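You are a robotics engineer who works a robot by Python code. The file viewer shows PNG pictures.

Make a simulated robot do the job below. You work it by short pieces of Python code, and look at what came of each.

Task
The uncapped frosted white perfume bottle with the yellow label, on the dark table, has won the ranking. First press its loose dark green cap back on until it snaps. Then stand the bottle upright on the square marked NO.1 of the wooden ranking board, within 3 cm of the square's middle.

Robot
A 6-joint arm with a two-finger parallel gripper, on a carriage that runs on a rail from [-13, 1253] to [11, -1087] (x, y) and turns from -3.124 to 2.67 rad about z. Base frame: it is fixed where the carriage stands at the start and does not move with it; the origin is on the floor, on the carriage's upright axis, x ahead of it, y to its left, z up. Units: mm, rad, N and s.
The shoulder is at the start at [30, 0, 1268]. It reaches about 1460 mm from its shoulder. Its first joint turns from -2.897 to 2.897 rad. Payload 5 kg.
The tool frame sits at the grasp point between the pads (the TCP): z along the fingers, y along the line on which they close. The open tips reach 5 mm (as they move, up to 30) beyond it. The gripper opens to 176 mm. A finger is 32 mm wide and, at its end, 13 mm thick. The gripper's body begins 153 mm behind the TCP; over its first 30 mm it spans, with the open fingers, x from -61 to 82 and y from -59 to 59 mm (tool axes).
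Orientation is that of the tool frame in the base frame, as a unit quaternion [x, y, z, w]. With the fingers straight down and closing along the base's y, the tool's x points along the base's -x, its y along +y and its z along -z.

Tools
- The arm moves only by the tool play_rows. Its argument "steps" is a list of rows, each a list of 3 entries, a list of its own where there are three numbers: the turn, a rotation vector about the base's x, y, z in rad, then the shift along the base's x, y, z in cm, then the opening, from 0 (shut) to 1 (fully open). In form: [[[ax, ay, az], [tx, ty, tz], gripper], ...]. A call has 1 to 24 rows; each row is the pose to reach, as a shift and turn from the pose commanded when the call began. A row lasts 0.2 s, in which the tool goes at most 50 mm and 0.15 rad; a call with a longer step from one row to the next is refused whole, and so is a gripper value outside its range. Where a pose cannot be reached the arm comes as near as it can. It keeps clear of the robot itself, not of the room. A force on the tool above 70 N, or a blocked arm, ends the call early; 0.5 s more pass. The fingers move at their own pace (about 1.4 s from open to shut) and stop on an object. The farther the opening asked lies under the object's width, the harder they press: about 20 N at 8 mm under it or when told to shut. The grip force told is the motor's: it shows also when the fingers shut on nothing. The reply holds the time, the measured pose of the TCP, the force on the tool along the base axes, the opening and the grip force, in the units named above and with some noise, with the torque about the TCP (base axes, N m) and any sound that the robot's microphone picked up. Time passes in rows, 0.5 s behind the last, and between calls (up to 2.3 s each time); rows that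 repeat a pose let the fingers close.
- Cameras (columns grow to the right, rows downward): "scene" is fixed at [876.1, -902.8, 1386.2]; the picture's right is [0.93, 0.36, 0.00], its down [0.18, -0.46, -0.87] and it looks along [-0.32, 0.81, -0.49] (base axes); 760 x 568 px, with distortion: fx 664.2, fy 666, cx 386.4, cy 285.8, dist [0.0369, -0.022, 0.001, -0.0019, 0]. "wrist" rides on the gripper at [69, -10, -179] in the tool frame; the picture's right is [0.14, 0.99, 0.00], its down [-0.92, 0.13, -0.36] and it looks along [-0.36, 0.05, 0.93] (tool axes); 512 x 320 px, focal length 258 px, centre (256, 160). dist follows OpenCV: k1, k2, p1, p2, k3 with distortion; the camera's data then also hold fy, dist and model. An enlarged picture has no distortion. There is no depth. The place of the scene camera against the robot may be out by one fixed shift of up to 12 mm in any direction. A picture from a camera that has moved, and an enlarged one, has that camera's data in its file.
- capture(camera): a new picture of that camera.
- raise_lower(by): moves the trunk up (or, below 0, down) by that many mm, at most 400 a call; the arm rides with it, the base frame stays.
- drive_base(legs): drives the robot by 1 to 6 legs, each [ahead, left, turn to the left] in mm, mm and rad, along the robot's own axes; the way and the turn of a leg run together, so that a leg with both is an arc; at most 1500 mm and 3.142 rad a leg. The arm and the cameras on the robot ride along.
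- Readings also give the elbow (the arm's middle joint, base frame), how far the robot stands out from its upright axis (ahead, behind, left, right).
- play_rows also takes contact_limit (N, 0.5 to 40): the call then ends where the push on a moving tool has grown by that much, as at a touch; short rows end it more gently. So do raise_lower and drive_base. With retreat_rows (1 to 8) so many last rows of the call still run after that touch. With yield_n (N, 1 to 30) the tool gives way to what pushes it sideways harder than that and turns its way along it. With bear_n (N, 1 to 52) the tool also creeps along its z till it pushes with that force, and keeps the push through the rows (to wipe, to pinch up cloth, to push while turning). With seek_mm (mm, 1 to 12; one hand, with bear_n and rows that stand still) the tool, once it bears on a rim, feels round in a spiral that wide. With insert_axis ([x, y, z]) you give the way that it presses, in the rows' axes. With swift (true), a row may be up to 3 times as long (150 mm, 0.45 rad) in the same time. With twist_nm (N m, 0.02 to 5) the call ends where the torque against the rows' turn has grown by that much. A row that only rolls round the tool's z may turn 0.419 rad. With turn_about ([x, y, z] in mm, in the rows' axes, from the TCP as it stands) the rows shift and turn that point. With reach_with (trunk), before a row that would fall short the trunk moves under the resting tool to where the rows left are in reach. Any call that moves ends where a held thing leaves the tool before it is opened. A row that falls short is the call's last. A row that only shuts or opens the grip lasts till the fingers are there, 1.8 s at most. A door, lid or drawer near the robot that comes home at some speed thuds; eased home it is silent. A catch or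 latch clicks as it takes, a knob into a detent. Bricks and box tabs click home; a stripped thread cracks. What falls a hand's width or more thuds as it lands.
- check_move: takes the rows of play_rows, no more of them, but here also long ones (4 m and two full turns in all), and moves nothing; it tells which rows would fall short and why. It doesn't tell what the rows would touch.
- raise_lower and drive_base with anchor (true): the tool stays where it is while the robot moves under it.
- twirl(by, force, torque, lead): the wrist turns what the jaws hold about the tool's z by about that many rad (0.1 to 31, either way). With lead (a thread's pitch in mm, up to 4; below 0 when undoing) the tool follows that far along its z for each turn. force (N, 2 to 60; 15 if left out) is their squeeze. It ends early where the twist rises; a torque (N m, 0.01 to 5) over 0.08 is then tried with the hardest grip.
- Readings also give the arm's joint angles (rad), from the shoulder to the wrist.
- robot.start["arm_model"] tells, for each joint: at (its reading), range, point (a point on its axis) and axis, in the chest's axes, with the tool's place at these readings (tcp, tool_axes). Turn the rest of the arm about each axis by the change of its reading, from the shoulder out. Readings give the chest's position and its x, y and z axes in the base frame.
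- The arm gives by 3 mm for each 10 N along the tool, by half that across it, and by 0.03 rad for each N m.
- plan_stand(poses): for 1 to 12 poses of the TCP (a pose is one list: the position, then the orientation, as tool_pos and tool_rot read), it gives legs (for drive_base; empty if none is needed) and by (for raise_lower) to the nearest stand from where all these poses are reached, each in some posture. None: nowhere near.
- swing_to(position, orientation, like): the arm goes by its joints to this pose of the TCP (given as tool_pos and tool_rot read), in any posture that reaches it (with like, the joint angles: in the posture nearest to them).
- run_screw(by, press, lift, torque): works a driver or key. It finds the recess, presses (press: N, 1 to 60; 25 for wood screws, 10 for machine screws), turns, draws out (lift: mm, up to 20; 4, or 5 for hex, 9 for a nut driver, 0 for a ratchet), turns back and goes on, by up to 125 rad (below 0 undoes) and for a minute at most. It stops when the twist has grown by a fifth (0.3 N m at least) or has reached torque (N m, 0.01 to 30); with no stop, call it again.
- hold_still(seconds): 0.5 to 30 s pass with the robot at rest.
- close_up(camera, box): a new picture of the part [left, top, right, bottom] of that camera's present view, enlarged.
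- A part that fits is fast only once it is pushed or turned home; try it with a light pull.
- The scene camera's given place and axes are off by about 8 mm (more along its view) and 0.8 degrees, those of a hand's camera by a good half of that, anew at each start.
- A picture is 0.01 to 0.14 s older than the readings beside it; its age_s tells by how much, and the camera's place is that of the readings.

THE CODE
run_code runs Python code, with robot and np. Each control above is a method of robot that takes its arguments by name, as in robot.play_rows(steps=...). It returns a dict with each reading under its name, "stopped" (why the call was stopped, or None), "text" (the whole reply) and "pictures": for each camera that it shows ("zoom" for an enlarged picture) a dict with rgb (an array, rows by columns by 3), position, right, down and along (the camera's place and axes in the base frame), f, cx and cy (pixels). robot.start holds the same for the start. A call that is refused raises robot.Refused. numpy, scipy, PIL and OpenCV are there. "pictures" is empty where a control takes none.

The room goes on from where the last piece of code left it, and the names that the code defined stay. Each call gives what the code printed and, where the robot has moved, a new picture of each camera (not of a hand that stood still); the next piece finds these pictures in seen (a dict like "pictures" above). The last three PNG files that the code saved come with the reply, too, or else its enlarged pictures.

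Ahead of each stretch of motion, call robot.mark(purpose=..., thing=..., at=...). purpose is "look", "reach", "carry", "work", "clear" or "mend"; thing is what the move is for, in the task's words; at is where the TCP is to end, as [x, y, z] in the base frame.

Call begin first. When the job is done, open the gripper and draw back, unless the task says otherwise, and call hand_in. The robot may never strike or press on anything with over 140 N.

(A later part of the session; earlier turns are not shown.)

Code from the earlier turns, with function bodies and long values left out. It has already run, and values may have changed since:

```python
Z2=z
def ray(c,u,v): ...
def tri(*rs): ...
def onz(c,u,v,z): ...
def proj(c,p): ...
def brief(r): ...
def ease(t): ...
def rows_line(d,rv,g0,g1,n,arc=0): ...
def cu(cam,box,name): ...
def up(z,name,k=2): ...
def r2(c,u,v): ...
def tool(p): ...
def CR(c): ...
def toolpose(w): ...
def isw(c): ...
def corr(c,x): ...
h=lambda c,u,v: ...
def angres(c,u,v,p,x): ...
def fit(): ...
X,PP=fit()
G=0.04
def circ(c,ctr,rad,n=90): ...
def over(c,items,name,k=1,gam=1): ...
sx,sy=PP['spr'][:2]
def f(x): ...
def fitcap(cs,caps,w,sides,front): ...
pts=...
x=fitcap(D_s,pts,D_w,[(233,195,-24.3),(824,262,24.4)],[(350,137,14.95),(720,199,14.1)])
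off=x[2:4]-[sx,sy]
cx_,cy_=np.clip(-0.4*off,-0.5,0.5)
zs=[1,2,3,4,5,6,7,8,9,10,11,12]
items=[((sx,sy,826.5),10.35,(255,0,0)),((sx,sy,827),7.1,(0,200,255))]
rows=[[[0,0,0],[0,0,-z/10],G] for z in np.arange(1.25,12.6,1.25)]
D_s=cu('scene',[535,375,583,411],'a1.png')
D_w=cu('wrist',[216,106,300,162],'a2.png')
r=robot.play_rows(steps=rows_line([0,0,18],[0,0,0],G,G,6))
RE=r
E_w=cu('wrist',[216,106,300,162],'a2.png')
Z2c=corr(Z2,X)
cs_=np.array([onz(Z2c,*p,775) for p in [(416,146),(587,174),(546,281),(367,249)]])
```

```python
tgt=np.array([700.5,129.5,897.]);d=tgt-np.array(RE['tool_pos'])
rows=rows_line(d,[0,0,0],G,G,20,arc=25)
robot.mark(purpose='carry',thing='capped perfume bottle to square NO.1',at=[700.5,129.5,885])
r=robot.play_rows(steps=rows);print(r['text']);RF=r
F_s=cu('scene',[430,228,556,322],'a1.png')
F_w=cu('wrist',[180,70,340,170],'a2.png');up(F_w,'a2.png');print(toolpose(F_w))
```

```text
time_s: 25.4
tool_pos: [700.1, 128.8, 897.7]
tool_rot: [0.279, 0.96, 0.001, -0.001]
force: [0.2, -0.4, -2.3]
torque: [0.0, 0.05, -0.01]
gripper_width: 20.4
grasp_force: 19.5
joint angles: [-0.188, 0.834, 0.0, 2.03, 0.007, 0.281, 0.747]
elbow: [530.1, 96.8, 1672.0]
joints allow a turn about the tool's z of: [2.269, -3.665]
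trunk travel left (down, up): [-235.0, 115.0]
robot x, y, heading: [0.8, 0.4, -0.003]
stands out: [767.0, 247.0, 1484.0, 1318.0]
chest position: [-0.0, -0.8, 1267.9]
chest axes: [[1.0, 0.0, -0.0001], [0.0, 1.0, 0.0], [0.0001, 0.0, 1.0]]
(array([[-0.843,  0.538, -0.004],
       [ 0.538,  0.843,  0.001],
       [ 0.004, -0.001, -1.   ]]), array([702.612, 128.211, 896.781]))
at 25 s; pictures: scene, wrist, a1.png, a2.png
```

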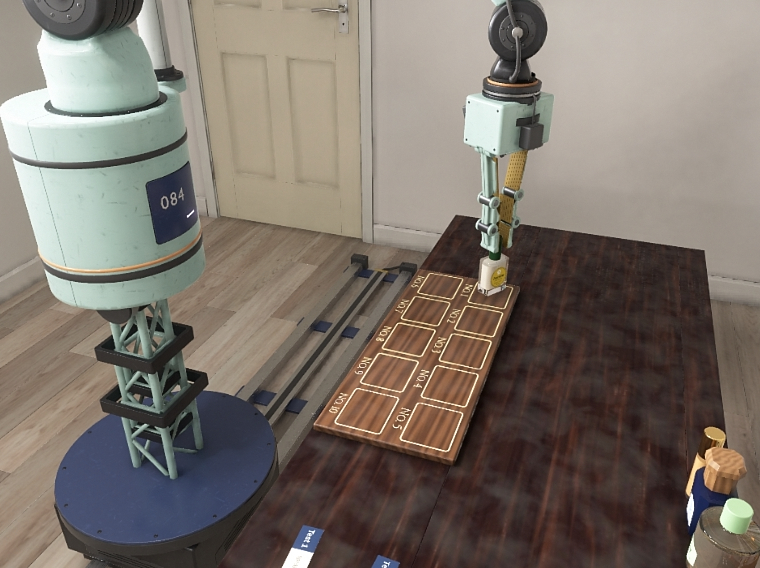

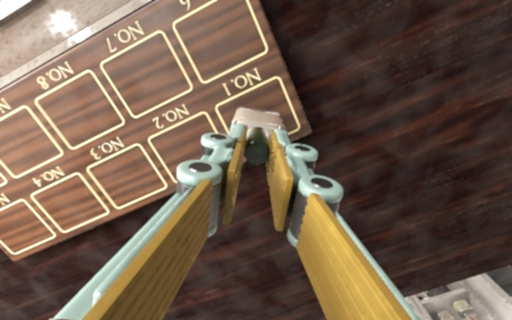

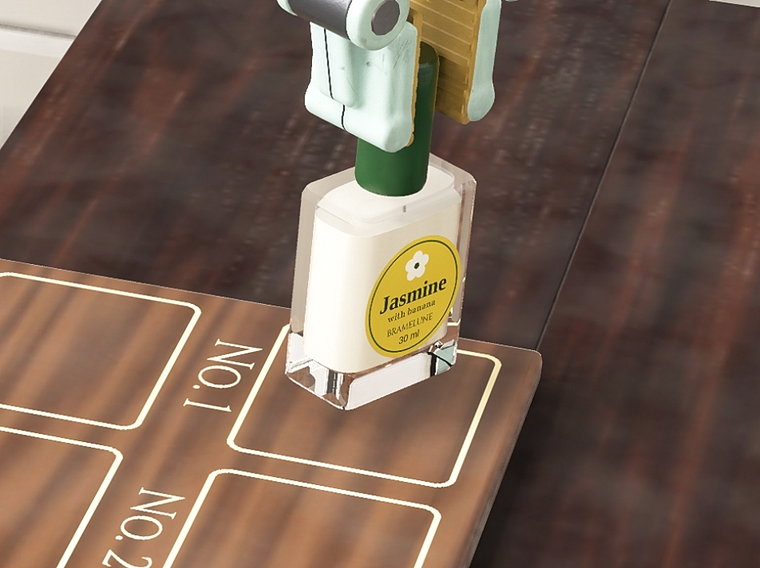

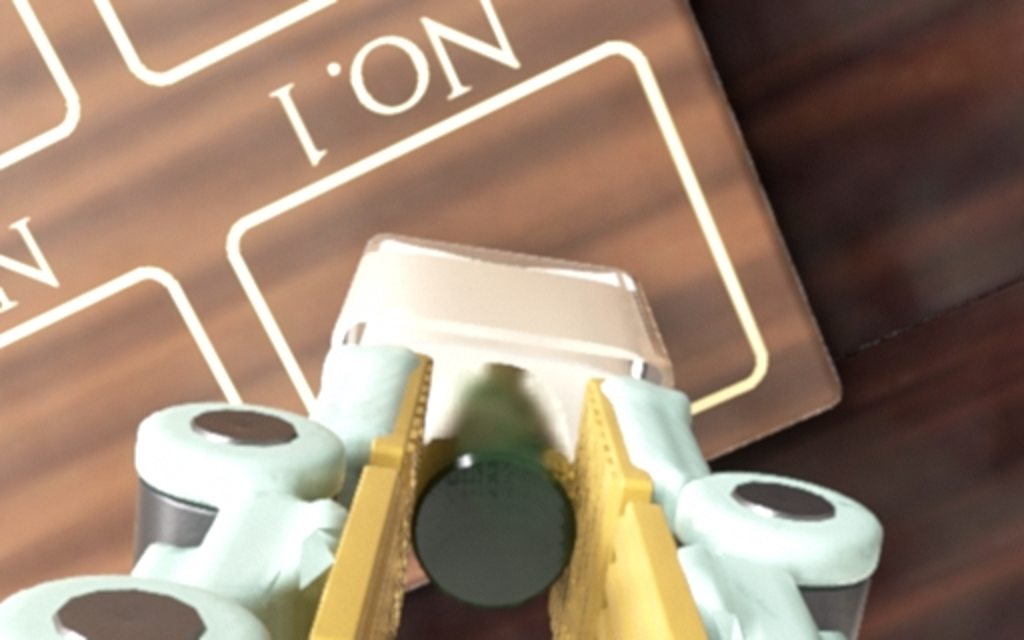

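```python
cw=corr(F_w,X)
a=onz(cw,225/2,232/2,775);b=onz(cw,770/2,378/2,775);print((a+b)/2)
zs=[2,4.5,7,9,10.5,12,13,14,15,16,17,18]
r=robot.play_rows(steps=[[[0,0,0],[0,0,-z/10],G] for z in zs],contact_limit=4);print(r['text'])
G_s=cu('scene',[430,228,556,322],'a1.png')
```

```text
[701.514 130.159 775.   ]
time_s: 27.4
tool_pos: [699.7, 128.6, 887.3]
tool_rot: [0.279, 0.96, 0.001, -0.001]
force: [0.0, -0.2, -0.6]
torque: [0.03, 0.01, -0.01]
gripper_width: 20.4
grasp_force: 19.2
joint angles: [-0.188, 0.852, 0.0, 2.032, 0.01, 0.262, 0.745]
elbow: [538.5, 96.7, 1662.6]
joints allow a turn about the tool's z of: [2.269, -3.665]
trunk travel left (down, up): [-235.0, 115.0]
robot x, y, heading: [0.8, 0.4, -0.003]
stands out: [765.0, 247.0, 1484.0, 1318.0]
chest position: [-0.1, -0.8, 1267.9]
chest axes: [[1.0, 0.0, 0.0], [0.0, 1.0, 0.0], [0.0, 0.0, 1.0]]
stopped in row 7: the force on the tool changed by as much as was asked; the commanded pose now lies on the row's line, as far along as the tool got
at 27 s; pictures: scene, wrist, a1.png
```

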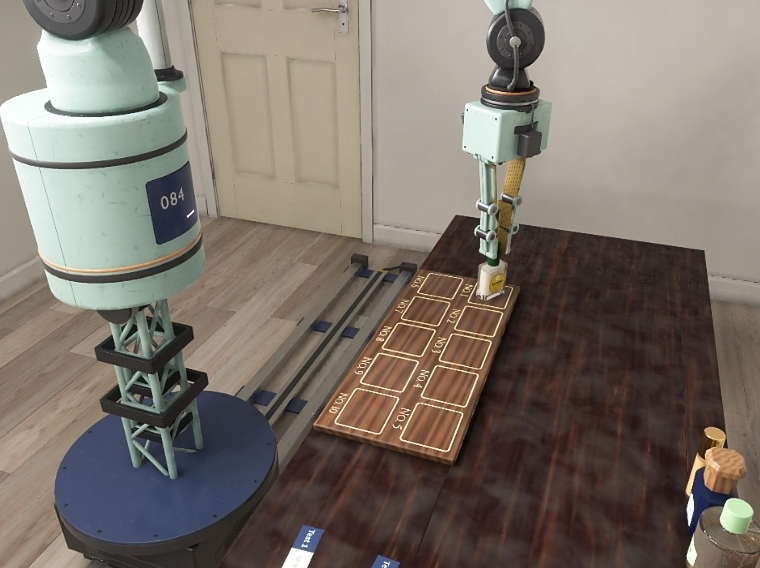

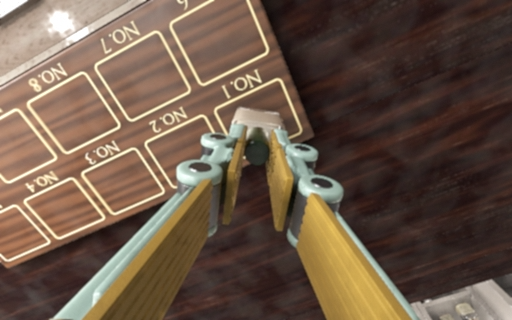

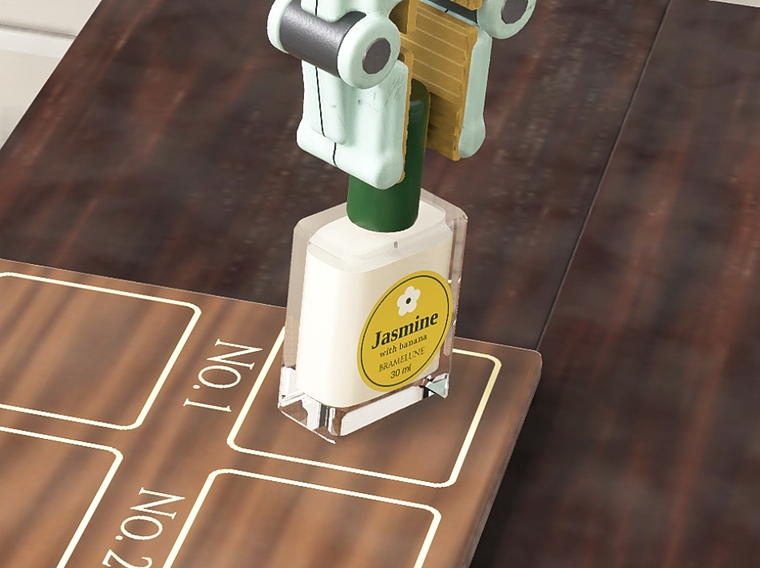

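```python
robot.mark(purpose='clear',thing='capped perfume bottle',at=[700,129,1005])
rows=[[[0,0,0],[0,0,-0.1],G],[[0,0,0],[0,0,-0.1],45/176]]
n=8
for i in range(1,n+1):
    s=ease(i/n);rows.append([[0,0,0],[0,0,-0.1+12*s],(45+55*i/n)/176])
r=robot.play_rows(steps=rows);print(r['text'])
H_s=cu('scene',[430,228,556,322],'a1.png')
H_w=cu('wrist',[200,50,326,129],'a2.png');up(H_w,'a2.png')
```

```text
time_s: 30.2
tool_pos: [700.3, 128.6, 1006.9]
tool_rot: [0.279, 0.96, 0.0, 0.001]
force: [-0.5, 0.1, 0.3]
torque: [0.01, 0.0, 0.0]
gripper_width: 99.9
grasp_force: 0.1
joint angles: [-0.19, 0.677, 0.0, 2.026, -0.003, 0.438, 0.761]
elbow: [462.4, 84.4, 1744.5]
joints allow a turn about the tool's z of: [2.269, -3.665]
trunk travel left (down, up): [-235.0, 115.0]
robot x, y, heading: [0.8, 0.4, -0.003]
stands out: [765.0, 247.0, 1484.0, 1318.0]
chest position: [-0.1, -0.8, 1267.9]
chest axes: [[1.0, 0.0, 0.0], [0.0, 1.0, 0.0], [0.0, 0.0, 1.0]]
at 30 s; pictures: scene, wrist, a1.png, a2.png
```

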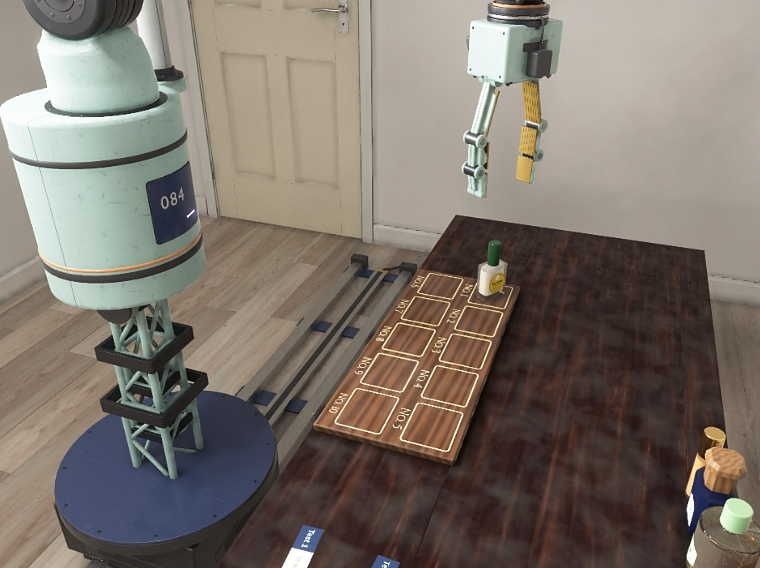

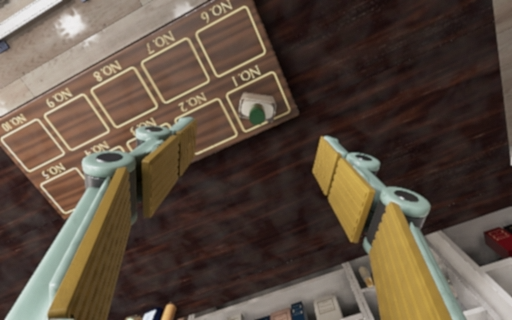

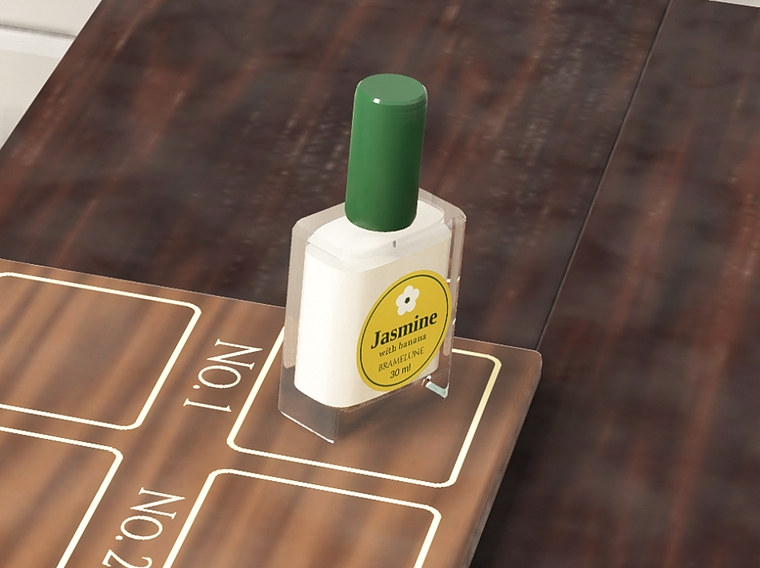

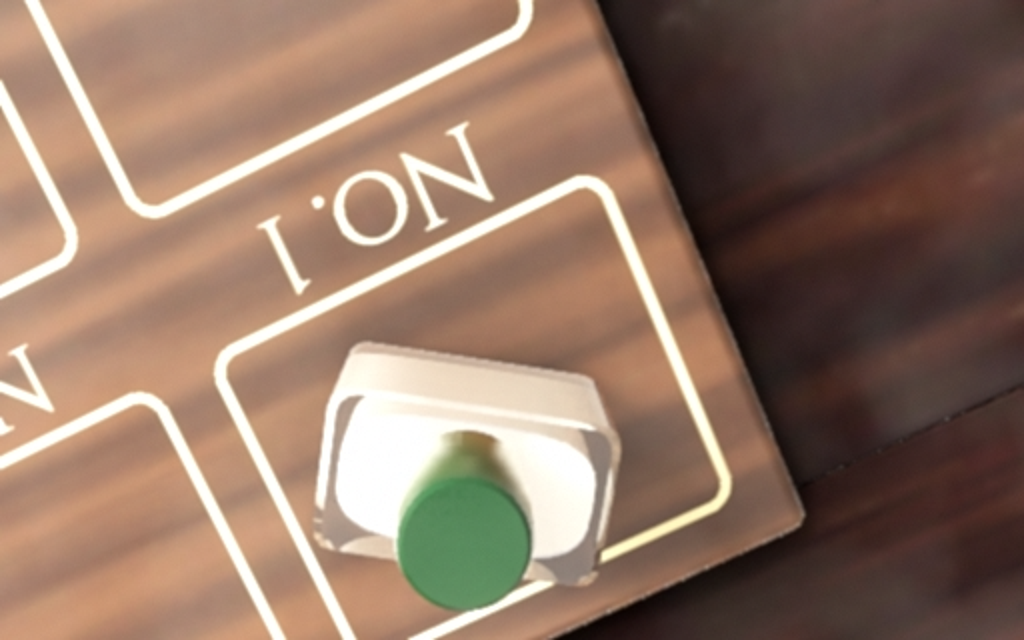

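```python
cs=corr(H_s,X)
m=(onz(cs,277,410,775)+onz(cs,448,397,775))/2
print(m,cs_.mean(0),np.linalg.norm(m-cs_.mean(0)))
print(tri(ray(cs,392,90),ray(corr(H_w,X),464/2,546/2)))
```

```text
[699.967 127.604 775.   ] [700.94  129.054 775.   ] 1.7464569290832446
(array([699.512, 129.385, 879.184]), [np.float64(0.618345160783982), np.float64(0.6183451607837442)])
at 30 s; pictures: none, as the robot has not moved
```

Request:
hand_in()

```text
Handed in.
```

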